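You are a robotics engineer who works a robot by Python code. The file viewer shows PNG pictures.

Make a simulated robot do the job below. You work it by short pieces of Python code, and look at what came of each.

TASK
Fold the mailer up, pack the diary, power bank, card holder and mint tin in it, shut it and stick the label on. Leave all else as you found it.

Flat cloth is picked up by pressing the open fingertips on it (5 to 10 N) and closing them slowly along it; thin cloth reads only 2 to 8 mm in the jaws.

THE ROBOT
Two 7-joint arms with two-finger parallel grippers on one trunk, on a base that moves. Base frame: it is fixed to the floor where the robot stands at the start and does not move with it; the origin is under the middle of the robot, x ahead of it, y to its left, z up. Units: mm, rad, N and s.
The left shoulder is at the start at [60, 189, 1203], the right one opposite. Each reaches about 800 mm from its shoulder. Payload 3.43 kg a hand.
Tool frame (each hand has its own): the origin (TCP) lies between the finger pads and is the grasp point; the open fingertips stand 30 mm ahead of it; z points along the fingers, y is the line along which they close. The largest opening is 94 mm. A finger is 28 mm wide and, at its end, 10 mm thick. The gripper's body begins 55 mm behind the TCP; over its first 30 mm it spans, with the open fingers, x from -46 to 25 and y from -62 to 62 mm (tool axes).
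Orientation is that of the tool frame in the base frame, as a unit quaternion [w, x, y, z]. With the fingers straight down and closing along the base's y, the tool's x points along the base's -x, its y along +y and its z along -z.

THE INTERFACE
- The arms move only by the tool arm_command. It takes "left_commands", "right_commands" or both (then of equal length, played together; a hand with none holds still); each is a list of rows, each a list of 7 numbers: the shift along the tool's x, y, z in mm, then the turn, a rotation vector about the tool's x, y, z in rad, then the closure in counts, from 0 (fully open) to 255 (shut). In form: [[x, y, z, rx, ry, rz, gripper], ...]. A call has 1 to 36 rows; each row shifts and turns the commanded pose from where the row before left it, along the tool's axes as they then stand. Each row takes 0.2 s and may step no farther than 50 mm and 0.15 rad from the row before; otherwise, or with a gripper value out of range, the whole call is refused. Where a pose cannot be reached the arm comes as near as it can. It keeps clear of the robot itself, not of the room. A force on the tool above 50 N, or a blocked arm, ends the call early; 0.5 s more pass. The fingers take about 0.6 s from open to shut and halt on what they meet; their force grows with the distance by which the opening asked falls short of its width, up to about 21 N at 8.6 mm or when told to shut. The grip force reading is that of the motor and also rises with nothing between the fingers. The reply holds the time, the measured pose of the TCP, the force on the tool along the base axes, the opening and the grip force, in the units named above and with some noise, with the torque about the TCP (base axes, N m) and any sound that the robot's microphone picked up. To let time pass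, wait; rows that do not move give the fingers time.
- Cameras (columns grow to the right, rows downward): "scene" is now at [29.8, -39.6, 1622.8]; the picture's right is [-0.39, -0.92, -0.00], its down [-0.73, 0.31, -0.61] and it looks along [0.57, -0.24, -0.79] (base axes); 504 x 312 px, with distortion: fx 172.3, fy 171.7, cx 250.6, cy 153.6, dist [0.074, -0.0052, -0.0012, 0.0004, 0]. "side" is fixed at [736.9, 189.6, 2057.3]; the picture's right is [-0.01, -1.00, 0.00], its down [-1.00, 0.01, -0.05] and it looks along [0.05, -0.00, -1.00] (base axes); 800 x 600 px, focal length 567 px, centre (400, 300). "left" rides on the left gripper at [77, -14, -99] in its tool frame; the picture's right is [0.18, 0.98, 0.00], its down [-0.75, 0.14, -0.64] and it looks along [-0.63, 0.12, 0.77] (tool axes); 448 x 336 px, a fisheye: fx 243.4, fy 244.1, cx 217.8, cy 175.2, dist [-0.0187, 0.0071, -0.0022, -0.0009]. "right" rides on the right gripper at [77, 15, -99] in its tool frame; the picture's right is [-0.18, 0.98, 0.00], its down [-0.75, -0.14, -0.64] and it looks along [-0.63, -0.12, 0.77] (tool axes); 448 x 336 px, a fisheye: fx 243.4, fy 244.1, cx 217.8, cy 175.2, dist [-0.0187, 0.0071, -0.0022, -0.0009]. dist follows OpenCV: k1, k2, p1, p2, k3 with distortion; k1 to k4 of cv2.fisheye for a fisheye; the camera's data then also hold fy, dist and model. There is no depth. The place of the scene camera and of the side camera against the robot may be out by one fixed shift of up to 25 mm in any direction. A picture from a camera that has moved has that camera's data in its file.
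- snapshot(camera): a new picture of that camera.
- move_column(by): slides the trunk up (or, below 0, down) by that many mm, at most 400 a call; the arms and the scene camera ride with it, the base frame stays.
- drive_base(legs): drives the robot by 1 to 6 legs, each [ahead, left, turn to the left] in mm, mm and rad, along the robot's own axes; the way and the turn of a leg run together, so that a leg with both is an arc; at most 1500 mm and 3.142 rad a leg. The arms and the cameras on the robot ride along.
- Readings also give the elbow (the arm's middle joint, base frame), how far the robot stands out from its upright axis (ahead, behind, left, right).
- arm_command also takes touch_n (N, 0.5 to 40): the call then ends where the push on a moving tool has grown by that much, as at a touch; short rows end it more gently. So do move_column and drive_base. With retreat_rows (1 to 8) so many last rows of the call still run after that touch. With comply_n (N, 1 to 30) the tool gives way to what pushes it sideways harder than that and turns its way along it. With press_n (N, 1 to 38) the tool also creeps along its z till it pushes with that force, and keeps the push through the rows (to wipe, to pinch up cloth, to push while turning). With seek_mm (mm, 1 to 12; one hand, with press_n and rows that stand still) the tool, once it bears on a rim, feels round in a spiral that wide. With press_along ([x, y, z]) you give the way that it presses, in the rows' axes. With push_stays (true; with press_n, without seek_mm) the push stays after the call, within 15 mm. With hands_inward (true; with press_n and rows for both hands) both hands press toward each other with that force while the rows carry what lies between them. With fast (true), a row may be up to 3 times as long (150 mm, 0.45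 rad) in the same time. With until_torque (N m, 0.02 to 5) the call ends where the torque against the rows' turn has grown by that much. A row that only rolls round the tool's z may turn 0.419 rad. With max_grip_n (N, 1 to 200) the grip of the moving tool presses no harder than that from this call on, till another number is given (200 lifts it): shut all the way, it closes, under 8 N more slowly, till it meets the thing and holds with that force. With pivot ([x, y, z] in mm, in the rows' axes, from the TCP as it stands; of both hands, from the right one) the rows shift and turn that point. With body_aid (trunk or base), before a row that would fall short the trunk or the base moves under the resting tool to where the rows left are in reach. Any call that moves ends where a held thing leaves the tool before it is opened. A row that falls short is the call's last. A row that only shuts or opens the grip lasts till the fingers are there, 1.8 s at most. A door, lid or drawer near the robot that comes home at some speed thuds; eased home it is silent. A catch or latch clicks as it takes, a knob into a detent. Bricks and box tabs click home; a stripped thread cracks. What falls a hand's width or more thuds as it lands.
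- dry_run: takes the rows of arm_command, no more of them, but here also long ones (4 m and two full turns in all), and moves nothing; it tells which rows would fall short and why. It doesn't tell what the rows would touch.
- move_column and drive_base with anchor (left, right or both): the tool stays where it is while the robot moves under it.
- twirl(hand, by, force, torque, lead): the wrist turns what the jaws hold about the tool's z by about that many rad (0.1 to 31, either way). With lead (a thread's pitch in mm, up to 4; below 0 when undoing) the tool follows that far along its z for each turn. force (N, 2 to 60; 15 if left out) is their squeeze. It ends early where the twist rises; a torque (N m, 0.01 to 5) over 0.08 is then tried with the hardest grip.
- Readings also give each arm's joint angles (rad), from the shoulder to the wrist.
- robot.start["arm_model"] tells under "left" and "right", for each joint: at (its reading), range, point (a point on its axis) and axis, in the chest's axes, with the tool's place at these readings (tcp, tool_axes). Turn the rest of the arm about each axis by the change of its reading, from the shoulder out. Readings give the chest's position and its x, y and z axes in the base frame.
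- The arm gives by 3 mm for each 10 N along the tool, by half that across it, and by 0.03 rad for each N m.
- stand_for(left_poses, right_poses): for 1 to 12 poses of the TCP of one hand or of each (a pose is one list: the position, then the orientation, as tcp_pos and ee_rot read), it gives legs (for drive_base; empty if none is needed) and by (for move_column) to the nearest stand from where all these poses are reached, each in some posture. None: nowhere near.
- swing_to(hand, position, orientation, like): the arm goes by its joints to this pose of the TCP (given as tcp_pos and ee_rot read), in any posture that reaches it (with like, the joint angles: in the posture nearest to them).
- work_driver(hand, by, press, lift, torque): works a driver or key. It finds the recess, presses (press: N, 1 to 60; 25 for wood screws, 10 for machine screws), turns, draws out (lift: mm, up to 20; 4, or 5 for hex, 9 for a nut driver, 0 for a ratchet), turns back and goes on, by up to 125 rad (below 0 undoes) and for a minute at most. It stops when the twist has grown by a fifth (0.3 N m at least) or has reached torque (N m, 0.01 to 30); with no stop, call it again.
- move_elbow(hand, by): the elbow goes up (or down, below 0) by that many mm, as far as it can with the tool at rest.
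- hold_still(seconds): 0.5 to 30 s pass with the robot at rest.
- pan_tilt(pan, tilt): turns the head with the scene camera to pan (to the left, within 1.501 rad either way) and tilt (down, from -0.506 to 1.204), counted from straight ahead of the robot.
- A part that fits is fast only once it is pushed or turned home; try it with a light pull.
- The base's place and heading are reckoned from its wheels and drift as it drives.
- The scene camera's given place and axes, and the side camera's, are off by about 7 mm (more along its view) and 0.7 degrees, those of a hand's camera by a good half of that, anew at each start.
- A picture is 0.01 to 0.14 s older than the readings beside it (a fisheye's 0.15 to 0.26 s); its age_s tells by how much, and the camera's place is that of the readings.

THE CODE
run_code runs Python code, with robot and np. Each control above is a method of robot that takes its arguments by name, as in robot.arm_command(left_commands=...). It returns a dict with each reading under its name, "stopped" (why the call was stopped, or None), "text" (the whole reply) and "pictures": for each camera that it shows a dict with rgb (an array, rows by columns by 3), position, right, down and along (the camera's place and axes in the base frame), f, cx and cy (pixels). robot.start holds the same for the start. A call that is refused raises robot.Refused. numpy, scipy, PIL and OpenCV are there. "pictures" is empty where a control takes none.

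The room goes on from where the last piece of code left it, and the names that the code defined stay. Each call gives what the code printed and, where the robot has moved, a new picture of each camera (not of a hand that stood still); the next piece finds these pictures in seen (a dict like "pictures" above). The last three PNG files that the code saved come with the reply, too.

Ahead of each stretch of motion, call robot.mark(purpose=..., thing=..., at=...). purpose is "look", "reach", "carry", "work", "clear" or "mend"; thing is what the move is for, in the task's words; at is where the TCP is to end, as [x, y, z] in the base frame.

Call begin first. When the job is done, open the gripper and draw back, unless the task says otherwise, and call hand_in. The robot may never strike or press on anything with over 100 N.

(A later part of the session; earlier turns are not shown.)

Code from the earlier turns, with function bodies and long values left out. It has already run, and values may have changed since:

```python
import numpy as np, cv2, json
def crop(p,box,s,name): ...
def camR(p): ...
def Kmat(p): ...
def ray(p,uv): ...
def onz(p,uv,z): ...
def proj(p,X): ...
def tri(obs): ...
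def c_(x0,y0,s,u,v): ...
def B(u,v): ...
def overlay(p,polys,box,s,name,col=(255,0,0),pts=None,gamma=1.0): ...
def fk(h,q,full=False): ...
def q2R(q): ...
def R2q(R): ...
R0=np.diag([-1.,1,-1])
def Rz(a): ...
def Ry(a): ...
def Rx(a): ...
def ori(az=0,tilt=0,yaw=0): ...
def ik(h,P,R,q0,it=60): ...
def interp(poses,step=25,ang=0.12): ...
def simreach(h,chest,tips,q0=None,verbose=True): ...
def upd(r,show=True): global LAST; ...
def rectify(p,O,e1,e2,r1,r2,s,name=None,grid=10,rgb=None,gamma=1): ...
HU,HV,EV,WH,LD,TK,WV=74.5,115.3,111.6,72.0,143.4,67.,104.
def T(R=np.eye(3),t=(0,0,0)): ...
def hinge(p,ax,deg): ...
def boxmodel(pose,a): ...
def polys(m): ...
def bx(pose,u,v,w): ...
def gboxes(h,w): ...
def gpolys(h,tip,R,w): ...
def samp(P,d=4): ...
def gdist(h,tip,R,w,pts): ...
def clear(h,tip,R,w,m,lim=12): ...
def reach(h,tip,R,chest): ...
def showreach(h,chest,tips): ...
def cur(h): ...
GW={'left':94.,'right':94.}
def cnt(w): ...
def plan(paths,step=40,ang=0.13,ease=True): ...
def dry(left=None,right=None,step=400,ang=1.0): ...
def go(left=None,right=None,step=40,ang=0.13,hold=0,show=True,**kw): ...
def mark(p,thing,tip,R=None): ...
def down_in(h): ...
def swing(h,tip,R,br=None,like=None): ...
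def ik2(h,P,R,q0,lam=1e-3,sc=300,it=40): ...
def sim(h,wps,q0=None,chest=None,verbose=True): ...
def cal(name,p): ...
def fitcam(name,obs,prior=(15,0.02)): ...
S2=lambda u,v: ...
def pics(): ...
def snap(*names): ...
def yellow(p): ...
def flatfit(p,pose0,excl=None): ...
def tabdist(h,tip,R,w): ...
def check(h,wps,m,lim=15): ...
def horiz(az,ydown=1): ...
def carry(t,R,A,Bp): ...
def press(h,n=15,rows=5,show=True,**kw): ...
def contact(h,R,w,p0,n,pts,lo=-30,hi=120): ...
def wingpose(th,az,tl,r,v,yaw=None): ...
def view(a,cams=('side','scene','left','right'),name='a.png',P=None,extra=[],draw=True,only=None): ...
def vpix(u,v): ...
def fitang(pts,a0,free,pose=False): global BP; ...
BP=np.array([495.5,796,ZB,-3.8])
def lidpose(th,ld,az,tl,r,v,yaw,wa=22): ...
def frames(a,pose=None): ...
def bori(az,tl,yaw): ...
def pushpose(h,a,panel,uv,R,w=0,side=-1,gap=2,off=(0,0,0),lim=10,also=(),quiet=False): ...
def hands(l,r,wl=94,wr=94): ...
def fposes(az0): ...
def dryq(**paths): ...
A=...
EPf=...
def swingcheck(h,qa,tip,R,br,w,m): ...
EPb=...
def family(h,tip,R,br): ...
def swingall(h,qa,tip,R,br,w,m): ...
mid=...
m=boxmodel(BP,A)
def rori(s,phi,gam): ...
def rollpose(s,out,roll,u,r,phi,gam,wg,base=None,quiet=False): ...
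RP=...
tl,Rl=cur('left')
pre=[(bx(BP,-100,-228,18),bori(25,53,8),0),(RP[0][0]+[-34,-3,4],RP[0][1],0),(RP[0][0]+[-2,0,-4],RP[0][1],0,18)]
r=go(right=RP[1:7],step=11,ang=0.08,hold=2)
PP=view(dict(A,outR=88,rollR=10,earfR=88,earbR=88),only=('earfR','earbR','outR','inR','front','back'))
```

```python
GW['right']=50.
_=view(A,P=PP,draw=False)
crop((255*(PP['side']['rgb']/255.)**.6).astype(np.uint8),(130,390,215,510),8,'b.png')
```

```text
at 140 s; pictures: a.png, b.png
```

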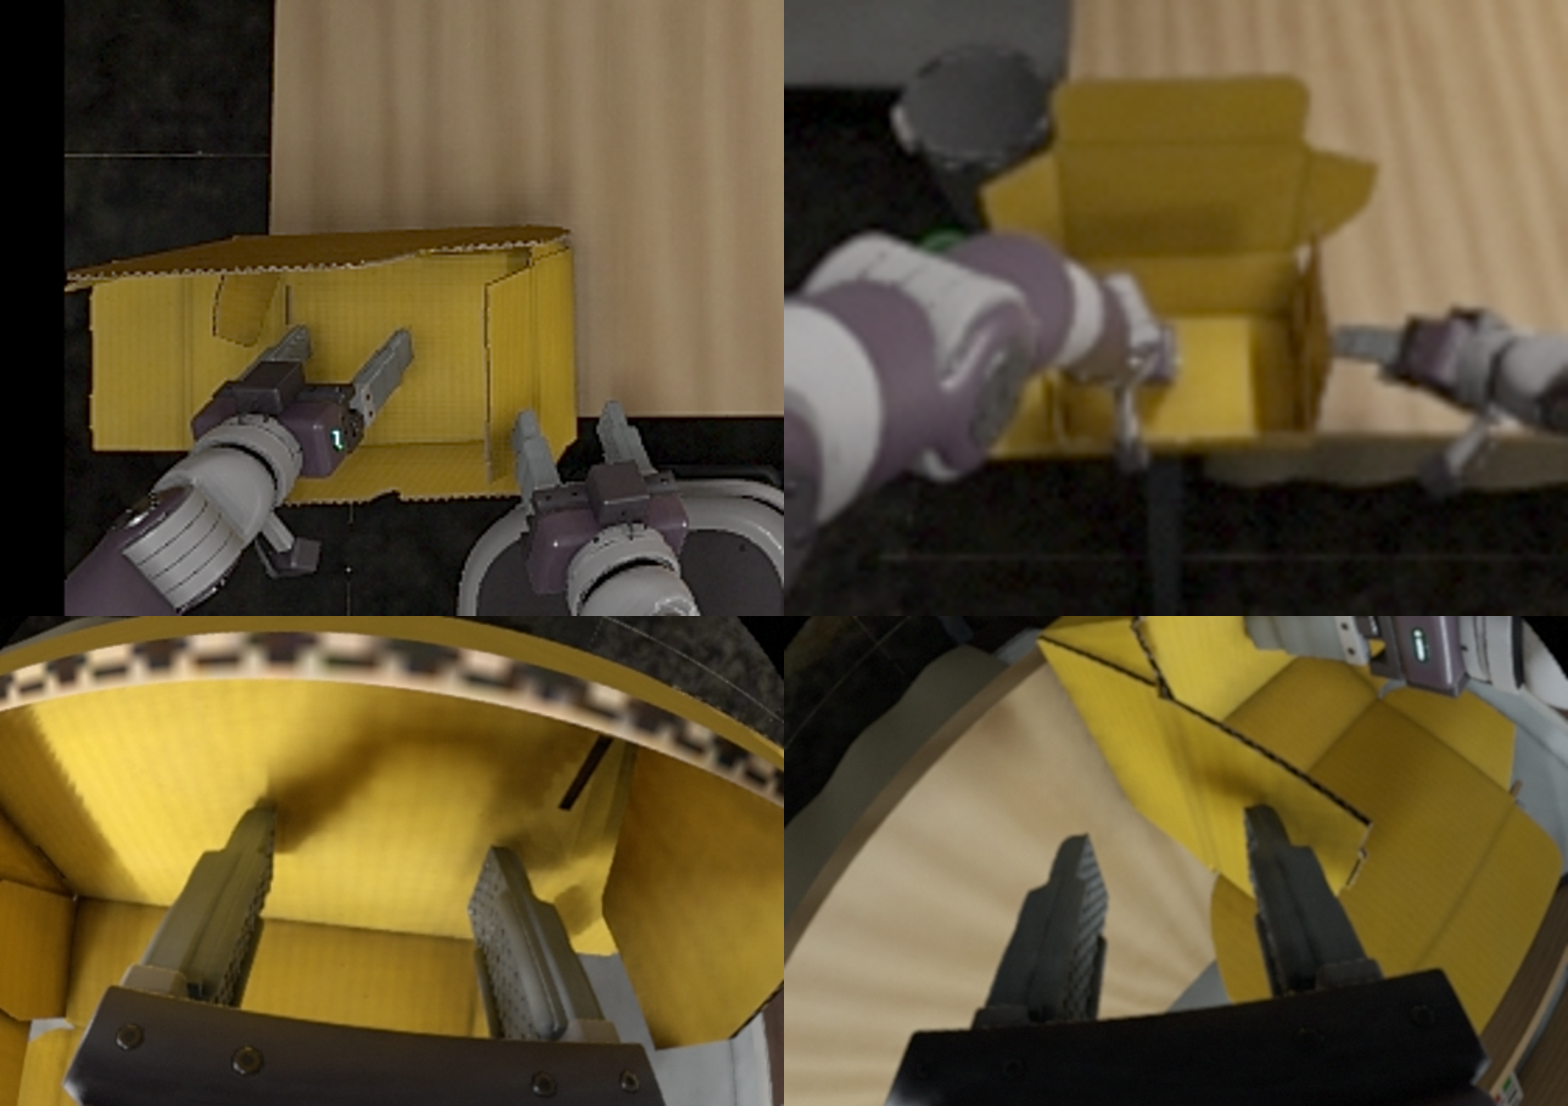

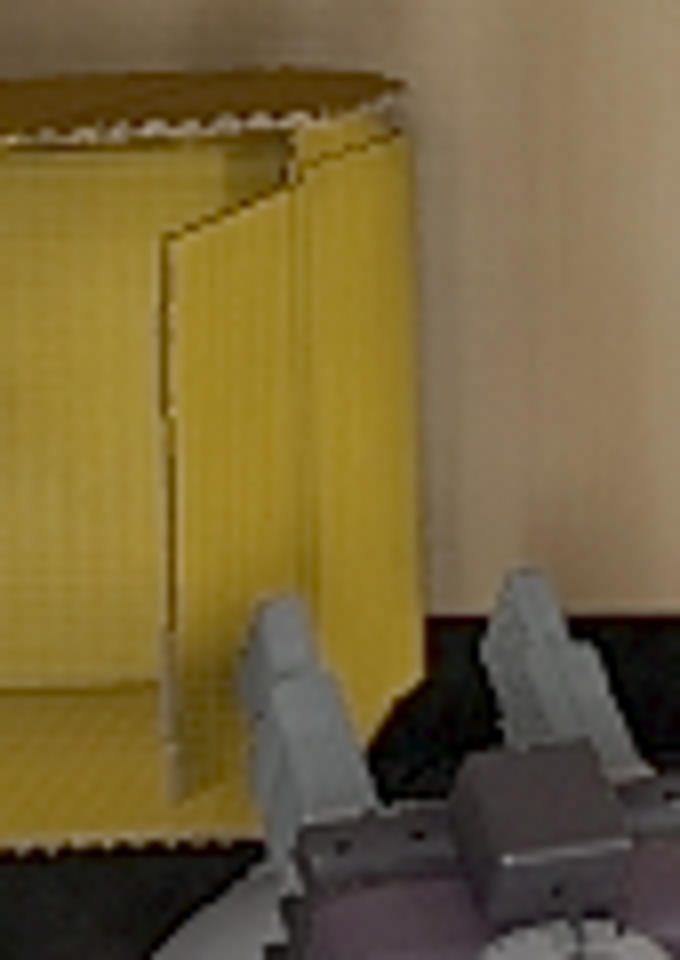

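```python
a=fitang([('inL',2,92,281),('inL',1,96,451),('inR',2,487,286),('inR',1,491,479),('outR',3,572,249),('outR',0,576,441),('slot1L',1,286,287),('slot1L',0,286,326),('wingL',5,66,288),('earbL',1,251,344),('earbL',2,216,334),('front',4,390,492),
('slot-1L',0,565,808),('floor',3,76,896),('floor',2,474,940),('earfL',1,603,905),('earfL',2,655,1047),('earbR',1,0,880),
('outR',0,1039,638),('inR',1,1370,823),('inR',0,1169,696),('lid',2,1056,146),('lid',3,1305,143),('wingR',5,1377,163)],dict(A,outR=82,rollR=10,earfR=88,earbR=88),['outR','rollR','front','back','lid','earbR','earfL','earbL'],pose=True)
_=view(a,P=PP,only=('ear','outR','inR','front','back','floor'))
print('H in box',Rz(BP[3]).T@(cur('left')[0]-BP[:3]),'W',Rz(BP[3]).T@(cur('right')[0]-BP[:3]),clear('right',*cur('right'),50,boxmodel(BP,a)),clear('left',*cur('left'),70,boxmodel(BP,a)))
```

```text
{'outR': 92.2, 'rollR': -3.2, 'front': 70.6, 'back': 65.7, 'lid': 25.2, 'earbR': 90.7, 'earfL': 79.8, 'earbL': 82.6} pose [499.2 793.5 783.    1.5] res [4.5 4.4 0.3 4.2 1.2 1.2 3.9 4.4 5.9 2.7 3.4 2.3 1.3 4.  8.3 1.9 2.9 0.4 2.2 3.1 0.1 2.5 2.2 1.2]
H in box [13.1 55.6  5.3] W [ -34.3 -149.7   98.9] ['inR/tip+ 4'] ['floor/tip- -0', 'earfL/body 1']
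at 140 s; pictures: a.png
```

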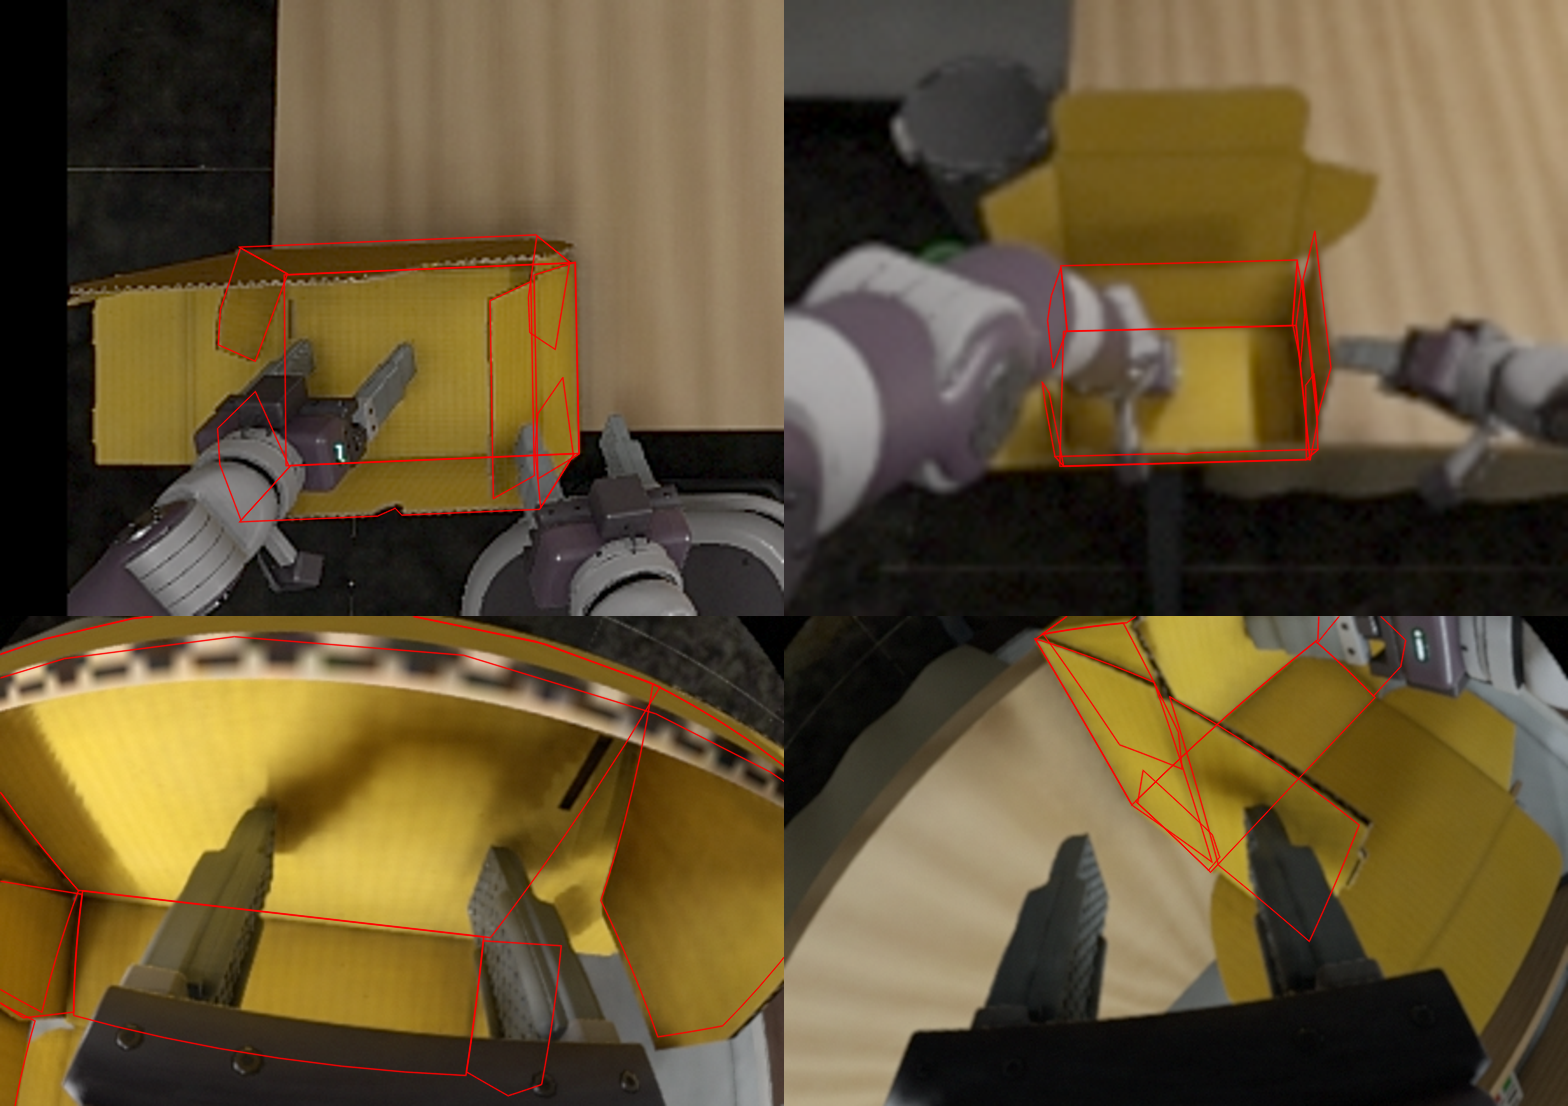

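```python
A.update(front=71,back=66,lid=25,earbR=90,earfR=90,outR=90,rollR=0)
RP=[rollpose(-1,*a) for a in[(90,12,-30,40,29,39,52),(90,32,-25,41,26,38,56),(90,55,-18,42,25,35,58),(90,80,-12,43,25,31,None),(90,100,-6,44,25,25,None),(90,120,0,46,25,17,None),(90,140,5,49,25,9,None),(90,155,9,54,25,4,None),(90,168,12,58,25,1,None)]]
tl,Rl=cur('left')
mark('work','mailer: hold the floor panel down',tl,Rl)
r=go(left=[(tl+[0,0,-3.5],Rl,70,2)],hold=2,show=False);print(r['left_force'])
mark('work','mailer: roll the right inner wall in',RP[-1][0],RP[-1][1])
r=go(right=RP[:4],step=6,ang=0.06,hold=2)
PP=view(dict(A,rollR=80),only=('earfR','earbR','outR','inR','front','back'),cams=('side','left','right','scene'))
```

```text
90 12 [ -30. -140.  100.] w 52 ['inR/tip+ 2'] table/tip- 74
90 32 [ -25. -126.   97.] w 56 ['inR/tip+ 2'] table/tip- 71
90 55 [ -18. -110.   88.] w 58 ['inR/tip+ 2'] table/tip- 63
90 80 [-12. -98.  77.] w 53.0 ['earfR/tip- 6', 'outR/tip- 2', 'inR/tip+ 1'] table/tip- 55
90 100 [ -6. -95.  64.] w 55.0 ['earfR/tip- 6', 'outR/tip- 3', 'inR/tip+ 2'] table/tip- 45
90 120 [ -0. -95.  52.] w 51.0 ['earfR/tip- 6', 'outR/tip- 2', 'inR/tip+ 2'] table/tip- 38
90 140 [  5. -97.  39.] w 42.0 ['earfR/tip- 5', 'earbR/tip- 6', 'outR/tip- 2', 'inR/tip+ 2'] table/tip- 30
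90 155 [   9. -101.   27.] w 34.0 ['earfR/tip- 6', 'earbR/tip- 6', 'outR/tip- 2', 'inR/tip+ 2'] table/tip- 21
90 168 [  12. -106.   18.] w 23.0 ['earfR/tip- 6', 'earbR/tip- 6', 'outR/tip- 2', 'inR/tip+ 2'] table/tip- 13
[-0.5, 3.4, 10.0]
t 143.6 stopped: None
left tip [510.8 849.3 788.1] dir [0.4, -0.02, -0.92] F [0.7, 3.3, 10.3] T [0.15, 0.04, 0.08] w 69.9 gf 0.0 q [-24, 37, 83, 28, -42, 12, 61]
right tip [488.7 696.2 860.5] dir [0.41, 0.48, -0.78] F [-3.0, -3.0, 5.1] T [0.15, 0.06, 0.13] w 53.2 gf 0.0 q [8, 44, 34, 96, -64, -36, 63]
  > right joints allow a turn about the tool's z of: [1.92, -4.712]
  > stops so far: 1, the hardest at 74 N
at 144 s; pictures: scene, right, side, a.png
```

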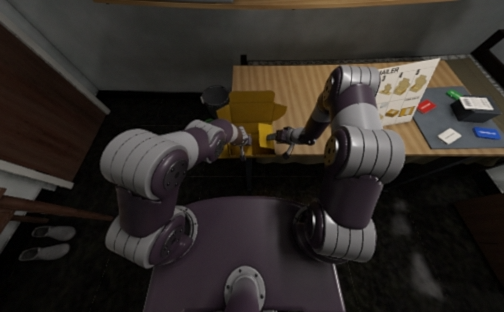

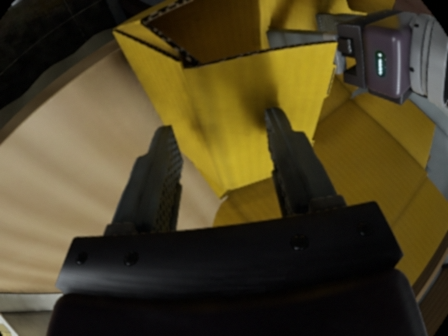

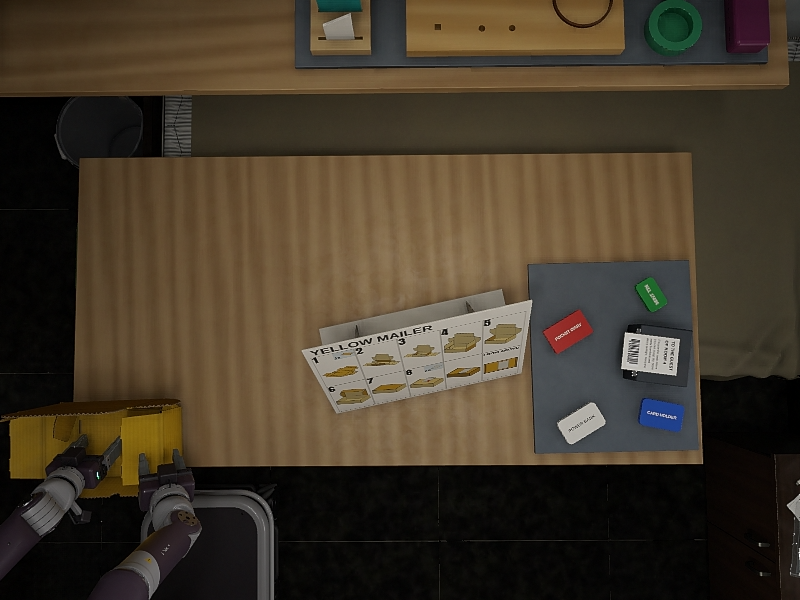

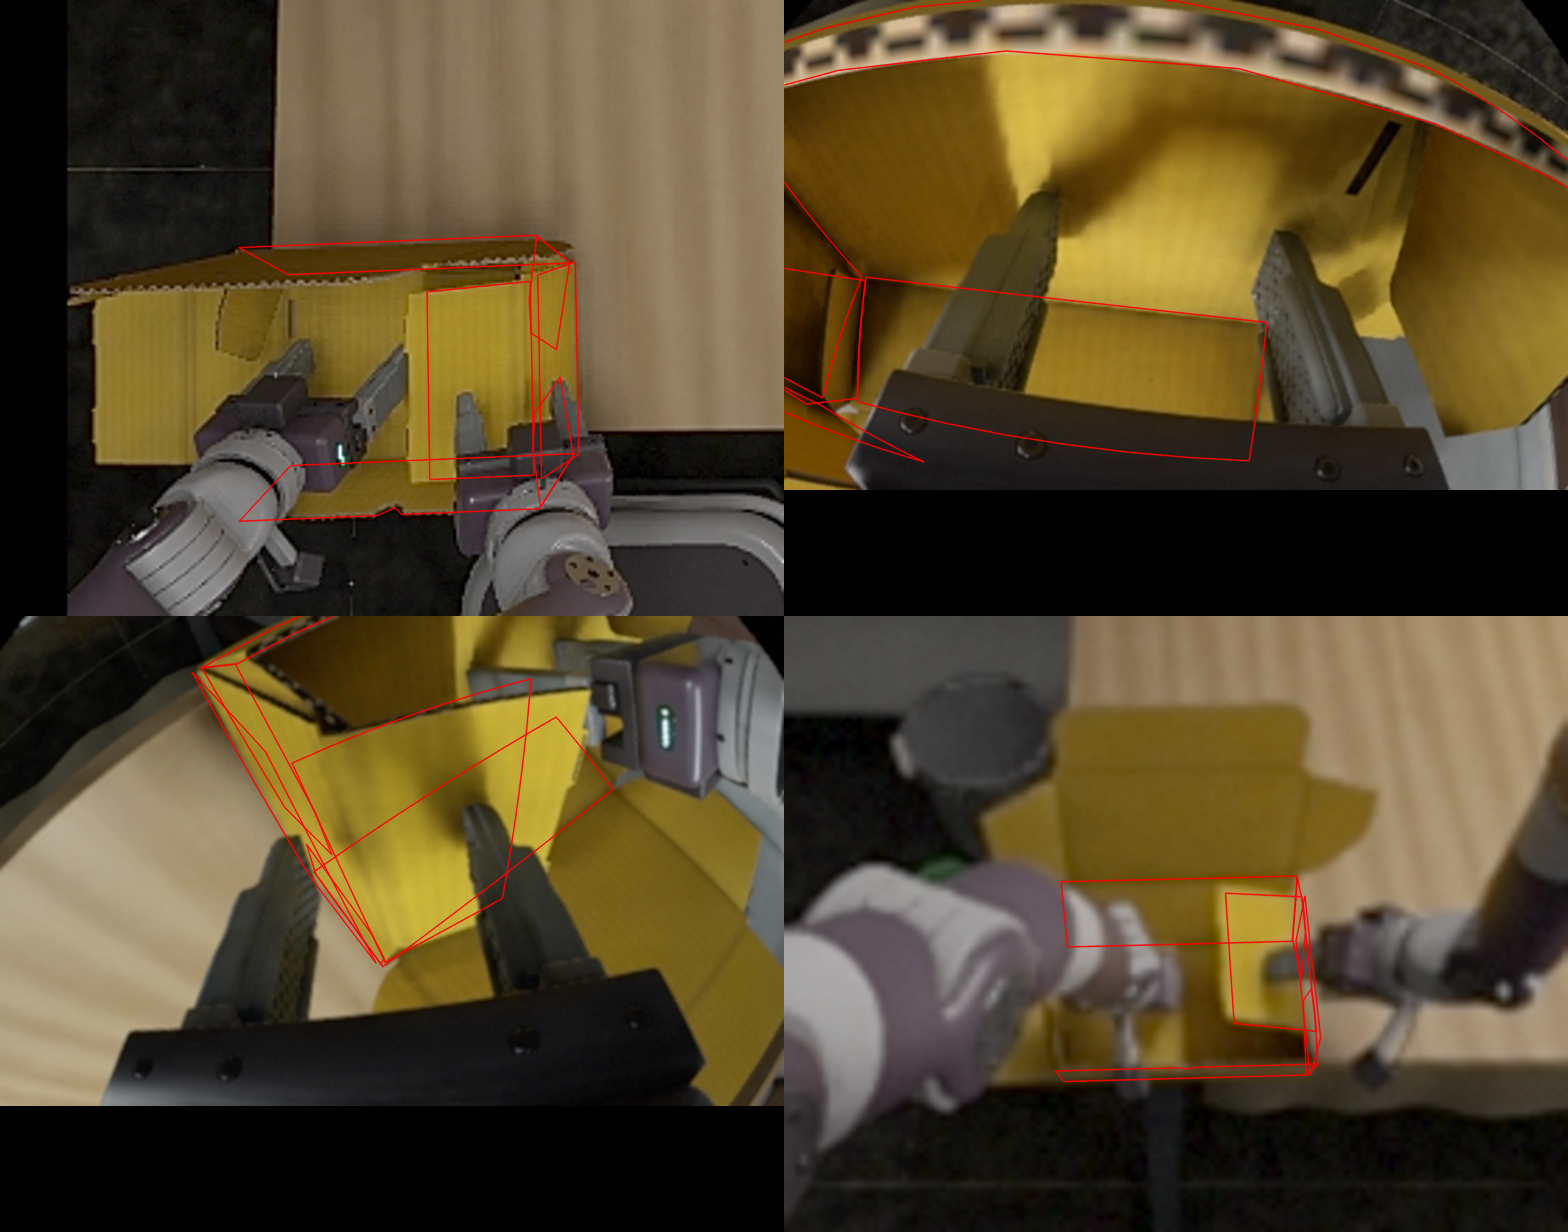

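```python
a=fitang([('inR',2,408,294),('inR',1,411,483),('outR',3,575,263),('outR',0,579,455),('inR',1,589,691),('inR',0,347,729),('outR',1,322,733),('outR',0,203,668),('outR',2,387,950),('earbR',1,829,250),('earbR',2,824,380),('inR',2,1216,885),('inR',1,1226,1017),('front',4,395,507),('lid',3,1304,767),('wingR',5,1377,791)],dict(A,outR=100,rollR=65,earbR=105),['outR','rollR','earbR','front','back'])
_=view(a,P=PP,only=('earfR','earbR','outR','inR'),cams=('left','right'))
crop((255*(PP['left']['rgb']/255.)**.5).astype(np.uint8),(0,90,110,260),5,'b.png')
```

```text
{'outR': 99.4, 'rollR': 58.9, 'earbR': 114.0, 'front': 71.1, 'back': 67.8} pose [499.2 793.5 783.    1.5] res [0.9 1.6 1.2 1.3 2.1 4.8 5.  4.8 2.9 8.8 5.3 0.7 0.8 0.3 2.9 1.8]
at 144 s; pictures: a.png, b.png
```

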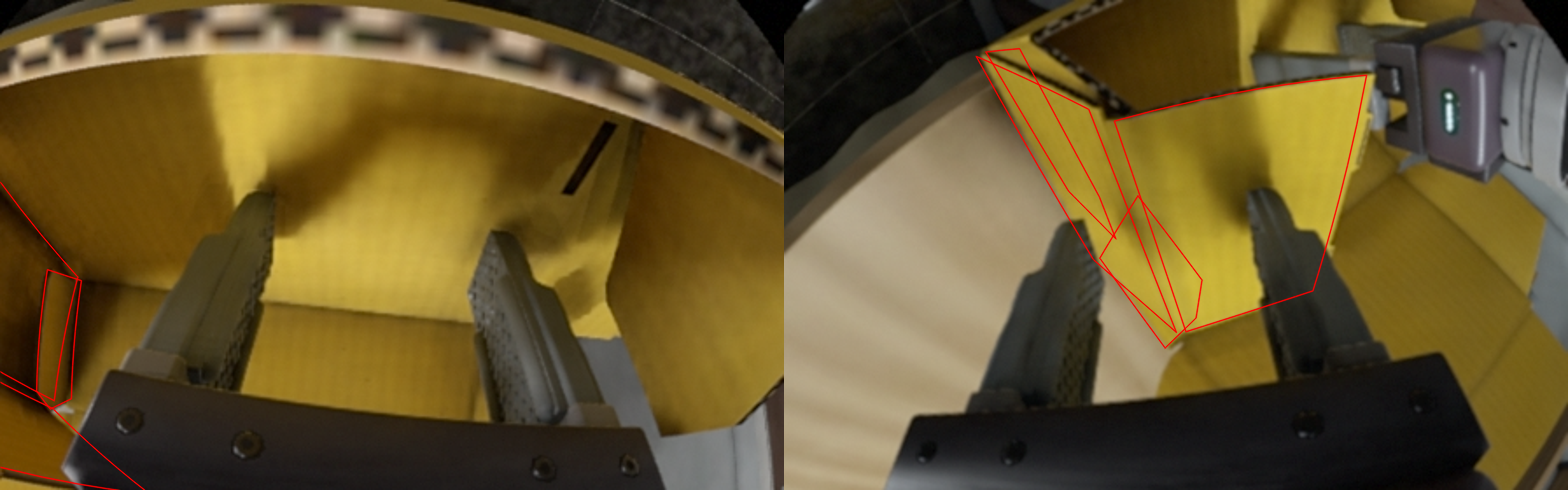

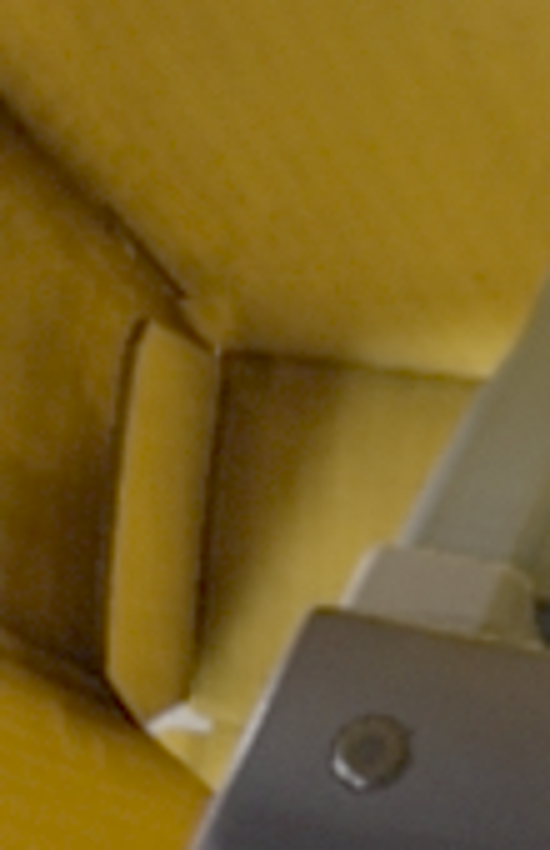

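```python
r=go(right=RP[4:7],step=4,ang=0.05,hold=2,touch_n=14)
PP=view(dict(A,rollR=140),draw=False,cams=('left','right','side','scene'))
```

```text
t 144.9 stopped: stopped in row 4 (right hand): the force on the tool changed by as much as was asked; the commanded pose now lies on the row's line, as far along as the tool got
left tip [512.  848.  788.5] dir [0.4, -0.02, -0.91] F [-0.5, -1.1, 3.7] T [-0.03, 0.02, 0.0] w 69.9 gf 0.0 q [-24, 37, 83, 28, -42, 12, 61]
right tip [490.8 696.2 857.5] dir [0.4, 0.46, -0.79] F [-2.0, 0.7, 5.0] T [0.2, 0.03, 0.07] w 55.5 gf 1.5 q [7, 44, 34, 95, -63, -34, 62]
  > right joints allow a turn about the tool's z of: [1.92, -4.712]
  > stops so far: 1, the hardest at 74 N
  > stopped in row 4 (right hand): the force on the tool changed by as much as was asked; the commanded pose now lies on the row's line, as far along as the tool got
at 145 s; pictures: scene, side, a.png
```

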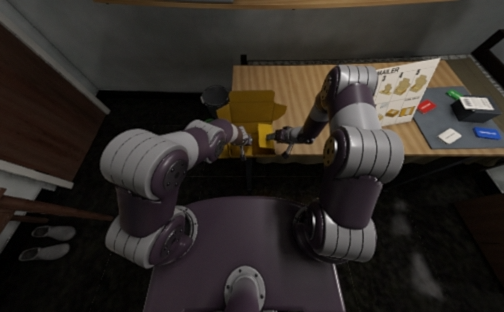

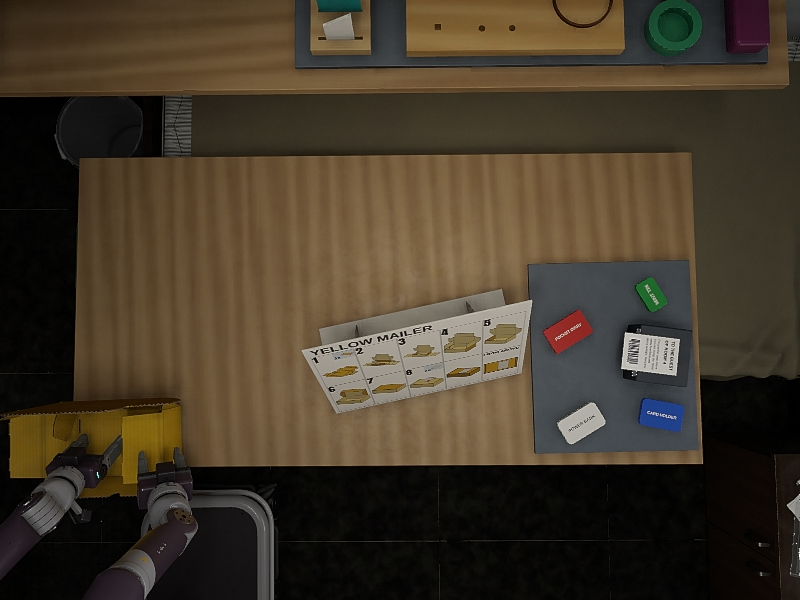

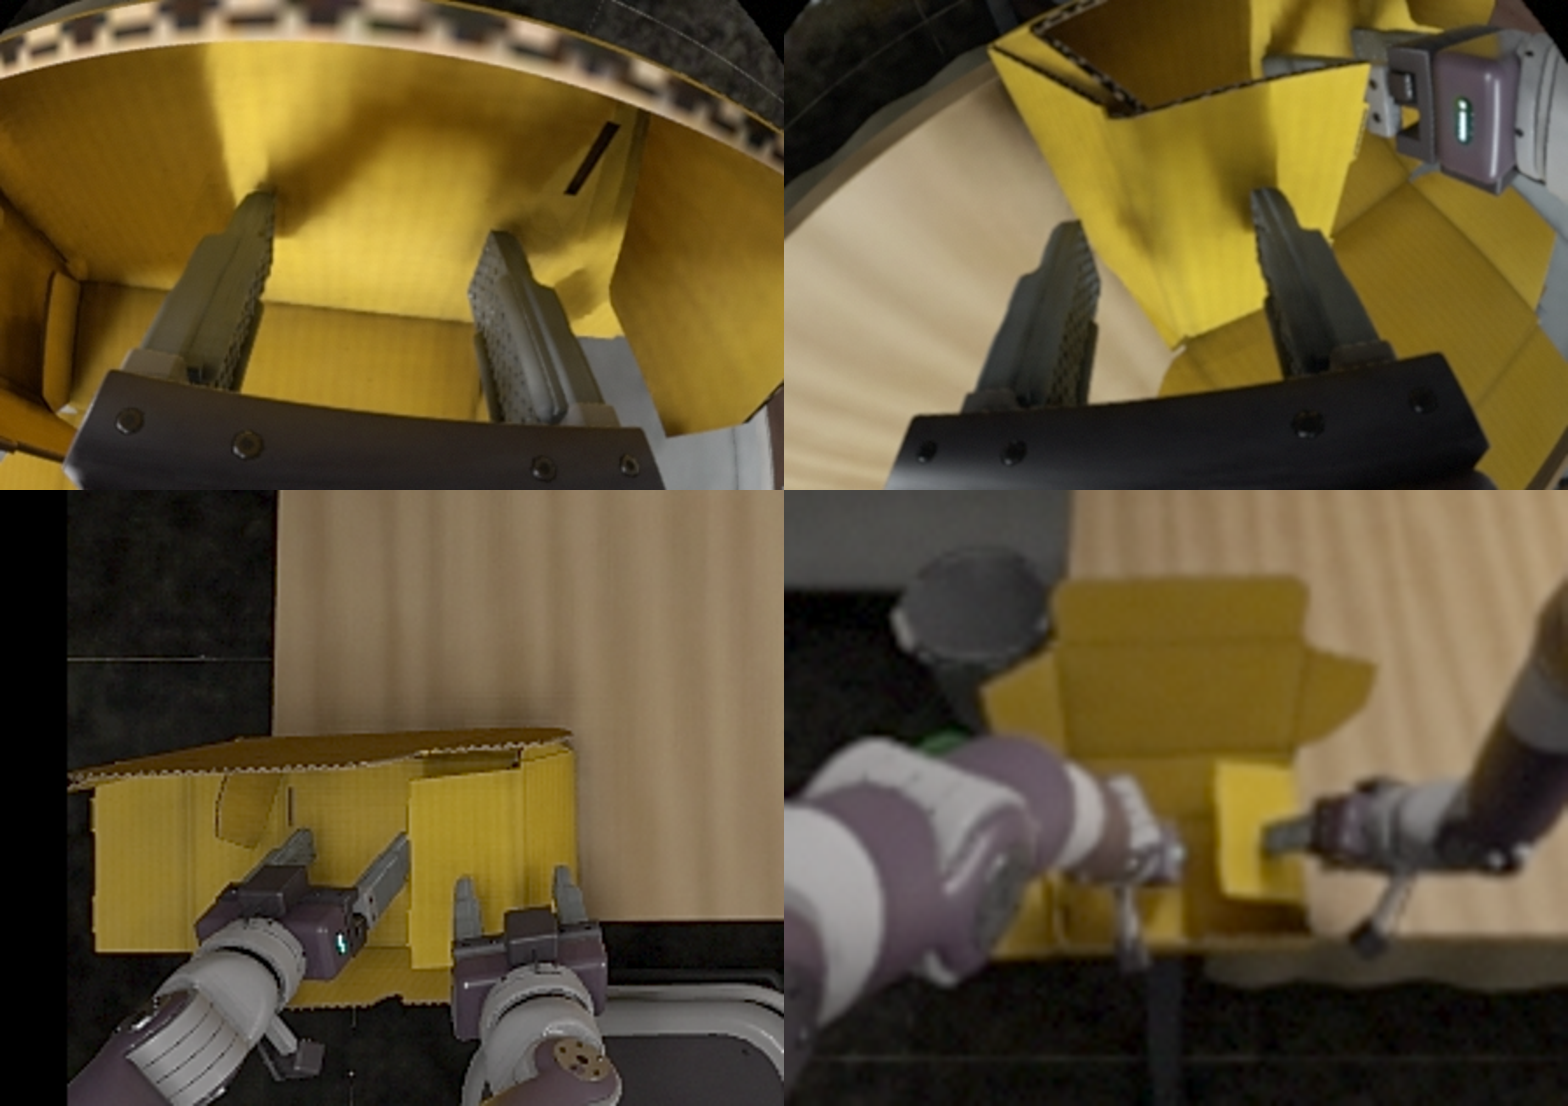

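```python
GW['right']=55.
a=fitang([('inR',2,412,783),('inR',1,414,968),('outR',3,575,748),('outR',0,579,940),('inR',1,1369,64),('inR',0,1140,114),('outR',1,1112,119),('outR',0,991,49),('outR',2,1175,349),('earbR',1,54,272),('earbR',2,43,388),('front',4,392,997),('lid',3,1304,638),('wingR',5,1377,663),('wingL',5,70,789),('earbL',1,252,847),('earbL',2,217,836),('earfL',1,612,290),('earfL',2,668,437),('floor',3,80,280),('floor',2,474,324),('inL',2,95,785),('inL',1,96,952),('slot-1L',0,572,192)],dict(A,outR=99,rollR=65,earbR=110),['outR','rollR','earbR','front','back','earfL','earbL'],pose=True)
A.update(a);m=boxmodel(BP,A)
loc=lambda X:np.round((np.array(X)-BP[:3])@Rz(BP[3]),1)
for k in('earfL','earbL'): print(k,loc(m[k]).tolist())
for w_ in(75,82,90): print(w_,[loc(boxmodel(BP,dict(A,front=w_,back=w_))[k][3]) for k in('earfL','earbL')])
RE=bori(0,0,-90);tl,Rl=cur('left')
Lw=[(tl+[-6,0,22],Rl,70,20),(bx(BP,-12,62,88),bori(0,16,-10),72),(bx(BP,-8,100,102),bori(0,6,-60),88),(bx(BP,0,118,92),RE,94),(bx(BP,0,118,83),RE,94,6)]
check('left',Lw,m);q=sim('left',Lw);print([round(hands(l,cur('right'),94,55)[0]) for l in Lw])
print(clear('left',bx(BP,0,118,68),RE,48,boxmodel(BP,dict(A,front=90,back=90))))
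```

```text
{'outR': 98.3, 'rollR': 66.6, 'earbR': 114.9, 'front': 68.3, 'back': 66.0, 'earfL': 75.8, 'earbL': 81.3} pose [501.4 793.4 783.    1.5] res [2.7 0.9 0.8 0.9 2.2 5.5 5.1 1.7 7.3 0.9 1.8 3.  1.9 1.4 6.8 1.2 4.2 1.  4.3 3.4 6.9 7.6 1.7 5.1]
earfL [[-75.2, 111.6, 1.9], [-13.1, 128.7, 27.7], [-32.0, 128.7, 75.0], [-57.3, 123.0, 78.4], [-100.4, 111.6, 65.0]]
earbL [[75.3, 111.6, 1.8], [13.1, 122.1, 30.7], [33.8, 122.1, 77.2], [59.7, 118.6, 79.4], [103.0, 111.6, 63.9]]
75 [array([-48.3, 123. ,  75.9]), array([ 47.4, 118.6,  76.1])]
82 [array([-39.2, 123. ,  72.1]), array([ 38.3, 118.6,  72.2])]
90 [array([-29.5, 123. ,  66.5]), array([ 28.6, 118.6,  66.5])]
  clear: [(11.0, 'floor/tip-', [509, 848, 799]), (5.0, 'earfL/tip-', [498, 911, 866]), (13.0, 'table/tip-', [509, 848, 799]), (4.0, 'earbL/tip+', [498, 911, 866])]
   [506, 848, 810] [-24, 31, 84, 32, -41, 13, 60] miss 0 margin 11 minj6 13
   [488, 855, 871] [-23, 24, 66, 58, -22, 18, 34] miss 0 margin 13 minj6 13
   [491, 893, 885] [-16, 31, 52, 64, -4, 28, -39] miss 0 margin 27 minj6 18
   [498, 911, 875] [-13, 38, 47, 59, 0, 37, -76] miss 0 margin 18 minj6 29
   [498, 911, 866] [-13, 39, 47, 58, 0, 36, -76] miss 0 margin 19 minj6 36
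[56, 66, 119, 155, 152]
['lid/body2 -19', 'tuck/wrist -22', 'earfL/tip- 1', 'earbL/tip+ 1', 'wingL/body -15']
at 145 s; pictures: none, as the robot has not moved
```

```python
tw,Rw=cur('right');out=Rz(BP[3])@[0,-1.,0]
Lw=[(tl+[-6,0,22],Rl,70,20),(bx(BP,-12,62,88),bori(0,16,-10),72),(bx(BP,-8,100,104),bori(0,6,-60),88),(bx(BP,1,121,94),RE,94),(bx(BP,1,121,86),RE,94,6)]
mark('reach','mailer left ears: press them down',bx(BP,1,121,79),RE)
r=go(left=Lw,right=[(tw,Rw,55),(tw+out*2,Rw,56),(tw+out*4,Rw,58),(tw+out*6,Rw,60),(tw+out*7,Rw,60)],show=False)
r=go(left=[(bx(BP,1,121,75),RE,94)],step=1.5,touch_n=2.5)
PP=view(A,draw=False,cams=('left','right','side','scene'));print(loc(cur('left')[0]))
```

```text
t 151.4 stopped: stopped in row 8 (left hand): the force on the tool changed by as much as was asked; the commanded pose now lies on the row's line, as far along as the tool got
left tip [500.  913.3 861.5] dir [-0.0, -0.01, -1.0] F [0.4, -0.1, 0.7] T [-0.01, -0.04, 0.01] w 93.7 gf 0.1 q [-12, 41, 44, 60, 1, 35, -77]
right tip [492.5 691.2 860.1] dir [0.41, 0.45, -0.79] F [-0.7, -1.3, 2.8] T [0.13, 0.04, 0.01] w 59.3 gf 0.5 q [8, 44, 34, 96, -64, -34, 62]
  > left joints allow a turn about the tool's z of: [1.571, -4.363]
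  > stops so far: 1, the hardest at 74 N
  > stopped in row 8 (left hand): the force on the tool changed by as much as was asked; the commanded pose now lies on the row's line, as far along as the tool got
[  1.7 119.9  78.5]
at 151 s; pictures: scene, right, left, side, a.png
```

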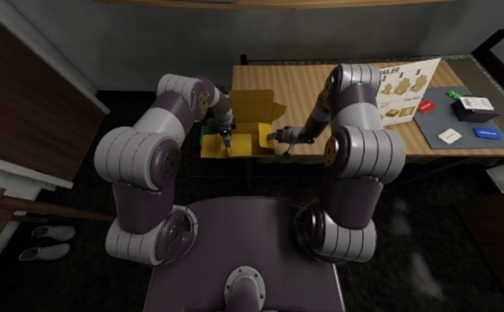

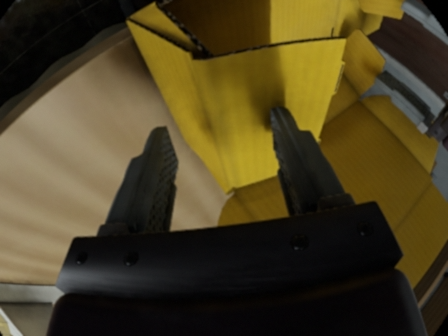

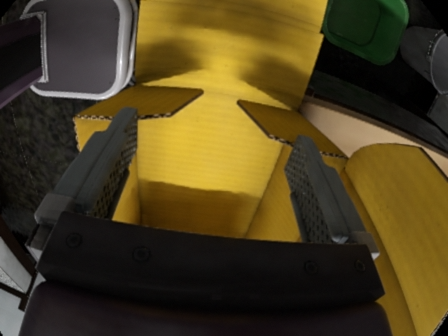

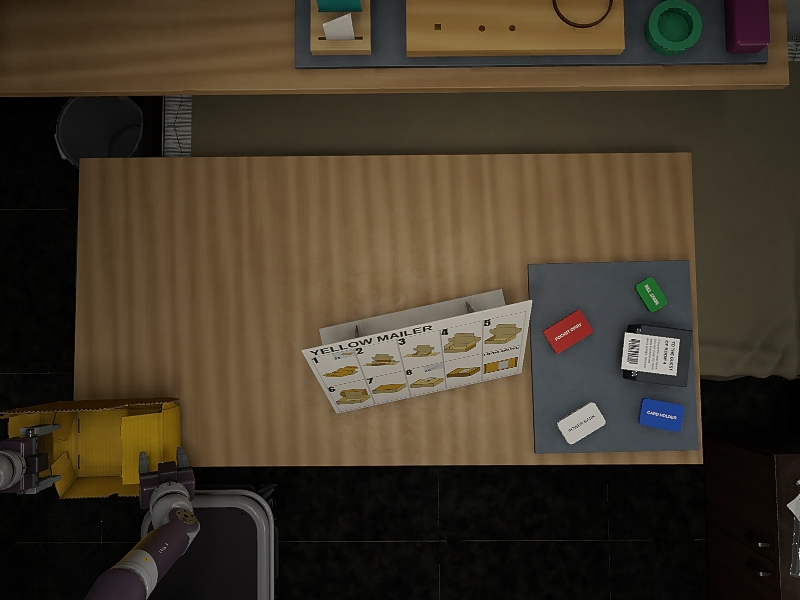

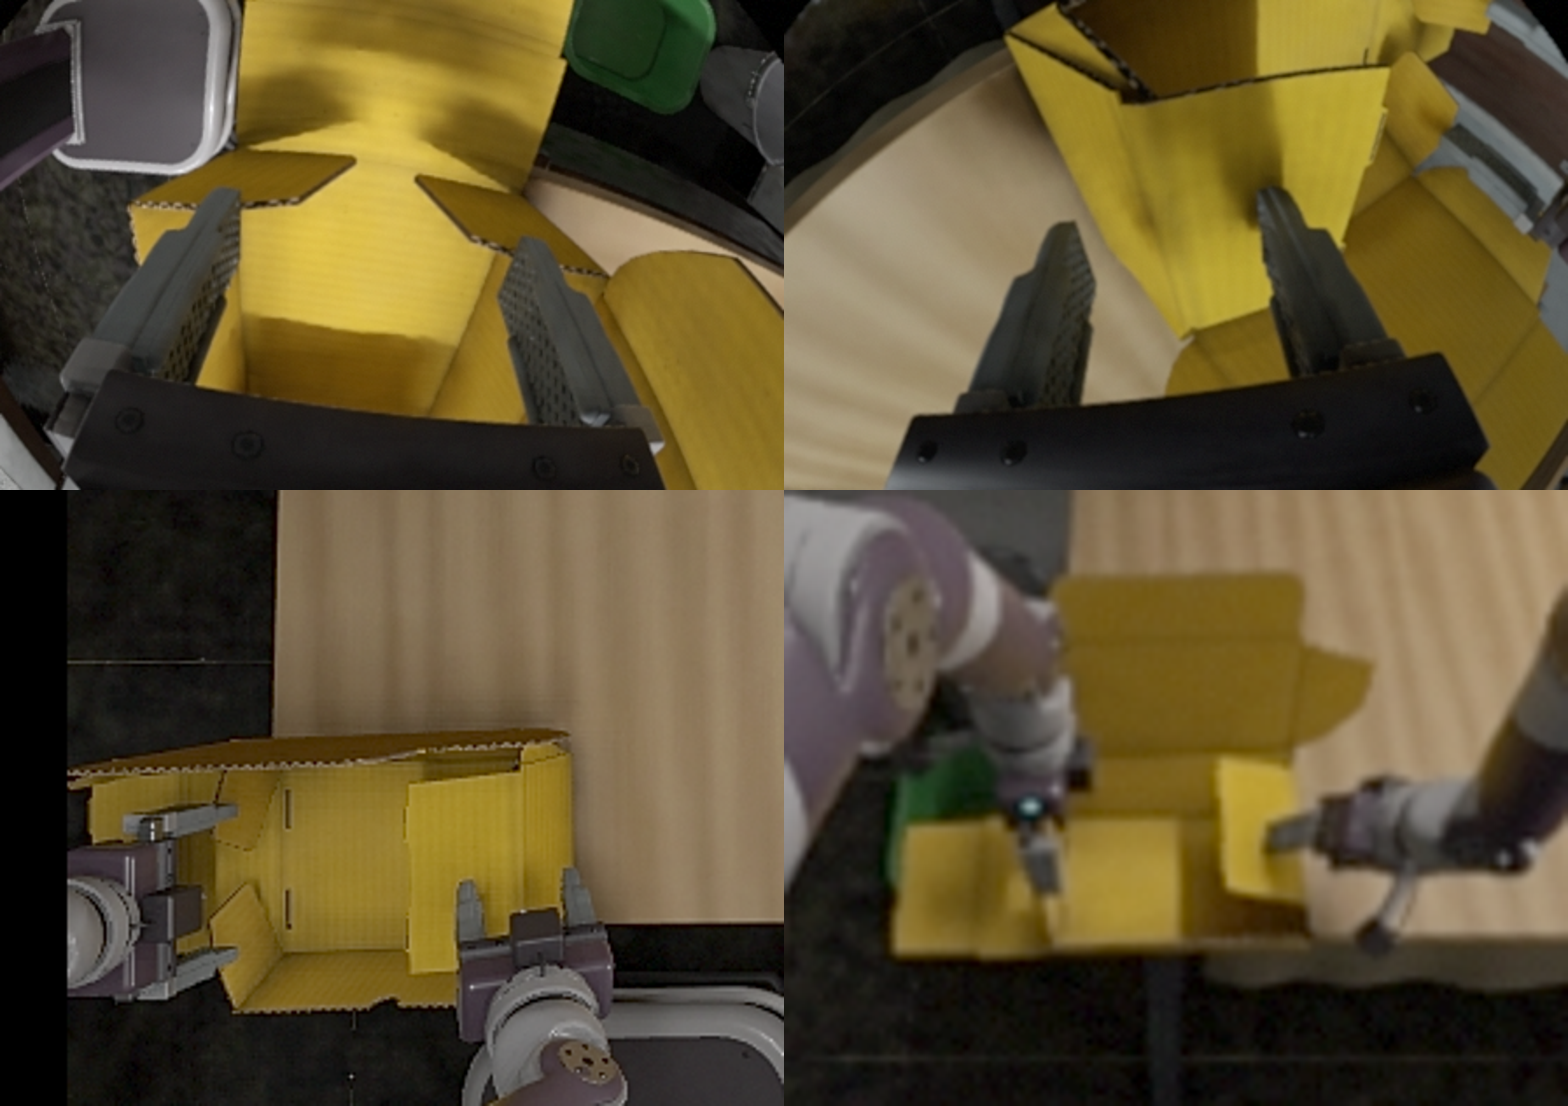

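```python
t0,_=cur('left');t0=t0+[0,1,0]
seq=[(-1.5,94),(-2.5,90),(-3.5,85),(-4.7,80),(-6,75),(-7.3,70),(-8.7,65),(-10.1,60),(-11.5,55),(-12.5,51)]
mark('work','mailer: press the left ears down to set the end walls upright',t0+[0,0,-12.5],RE)
r=go(left=[(t0+[0,0,dz],RE,w_) for dz,w_ in seq],hold=3,touch_n=25)
PP=view(A,draw=False,cams=('left','right','side','scene'));print(loc(cur('left')[0]))
```

```text
t 154.2 stopped: None
left tip [500.7 913.5 852.3] dir [0.0, 0.0, -1.0] F [-2.1, 0.6, 11.5] T [0.05, 0.03, 0.02] w 49.8 gf 0.1 q [-13, 42, 44, 59, -1, 34, -76]
right tip [491.7 690.8 860.3] dir [0.41, 0.45, -0.79] F [0.9, -2.1, 2.0] T [0.05, 0.0, -0.01] w 58.5 gf 0.1 q [8, 44, 34, 96, -63, -34, 62]
  > left joints allow a turn about the tool's z of: [1.571, -4.189]
  > stops so far: 1, the hardest at 74 N
[  2.4 120.1  69.3]
at 154 s; pictures: scene, left, side, a.png
```

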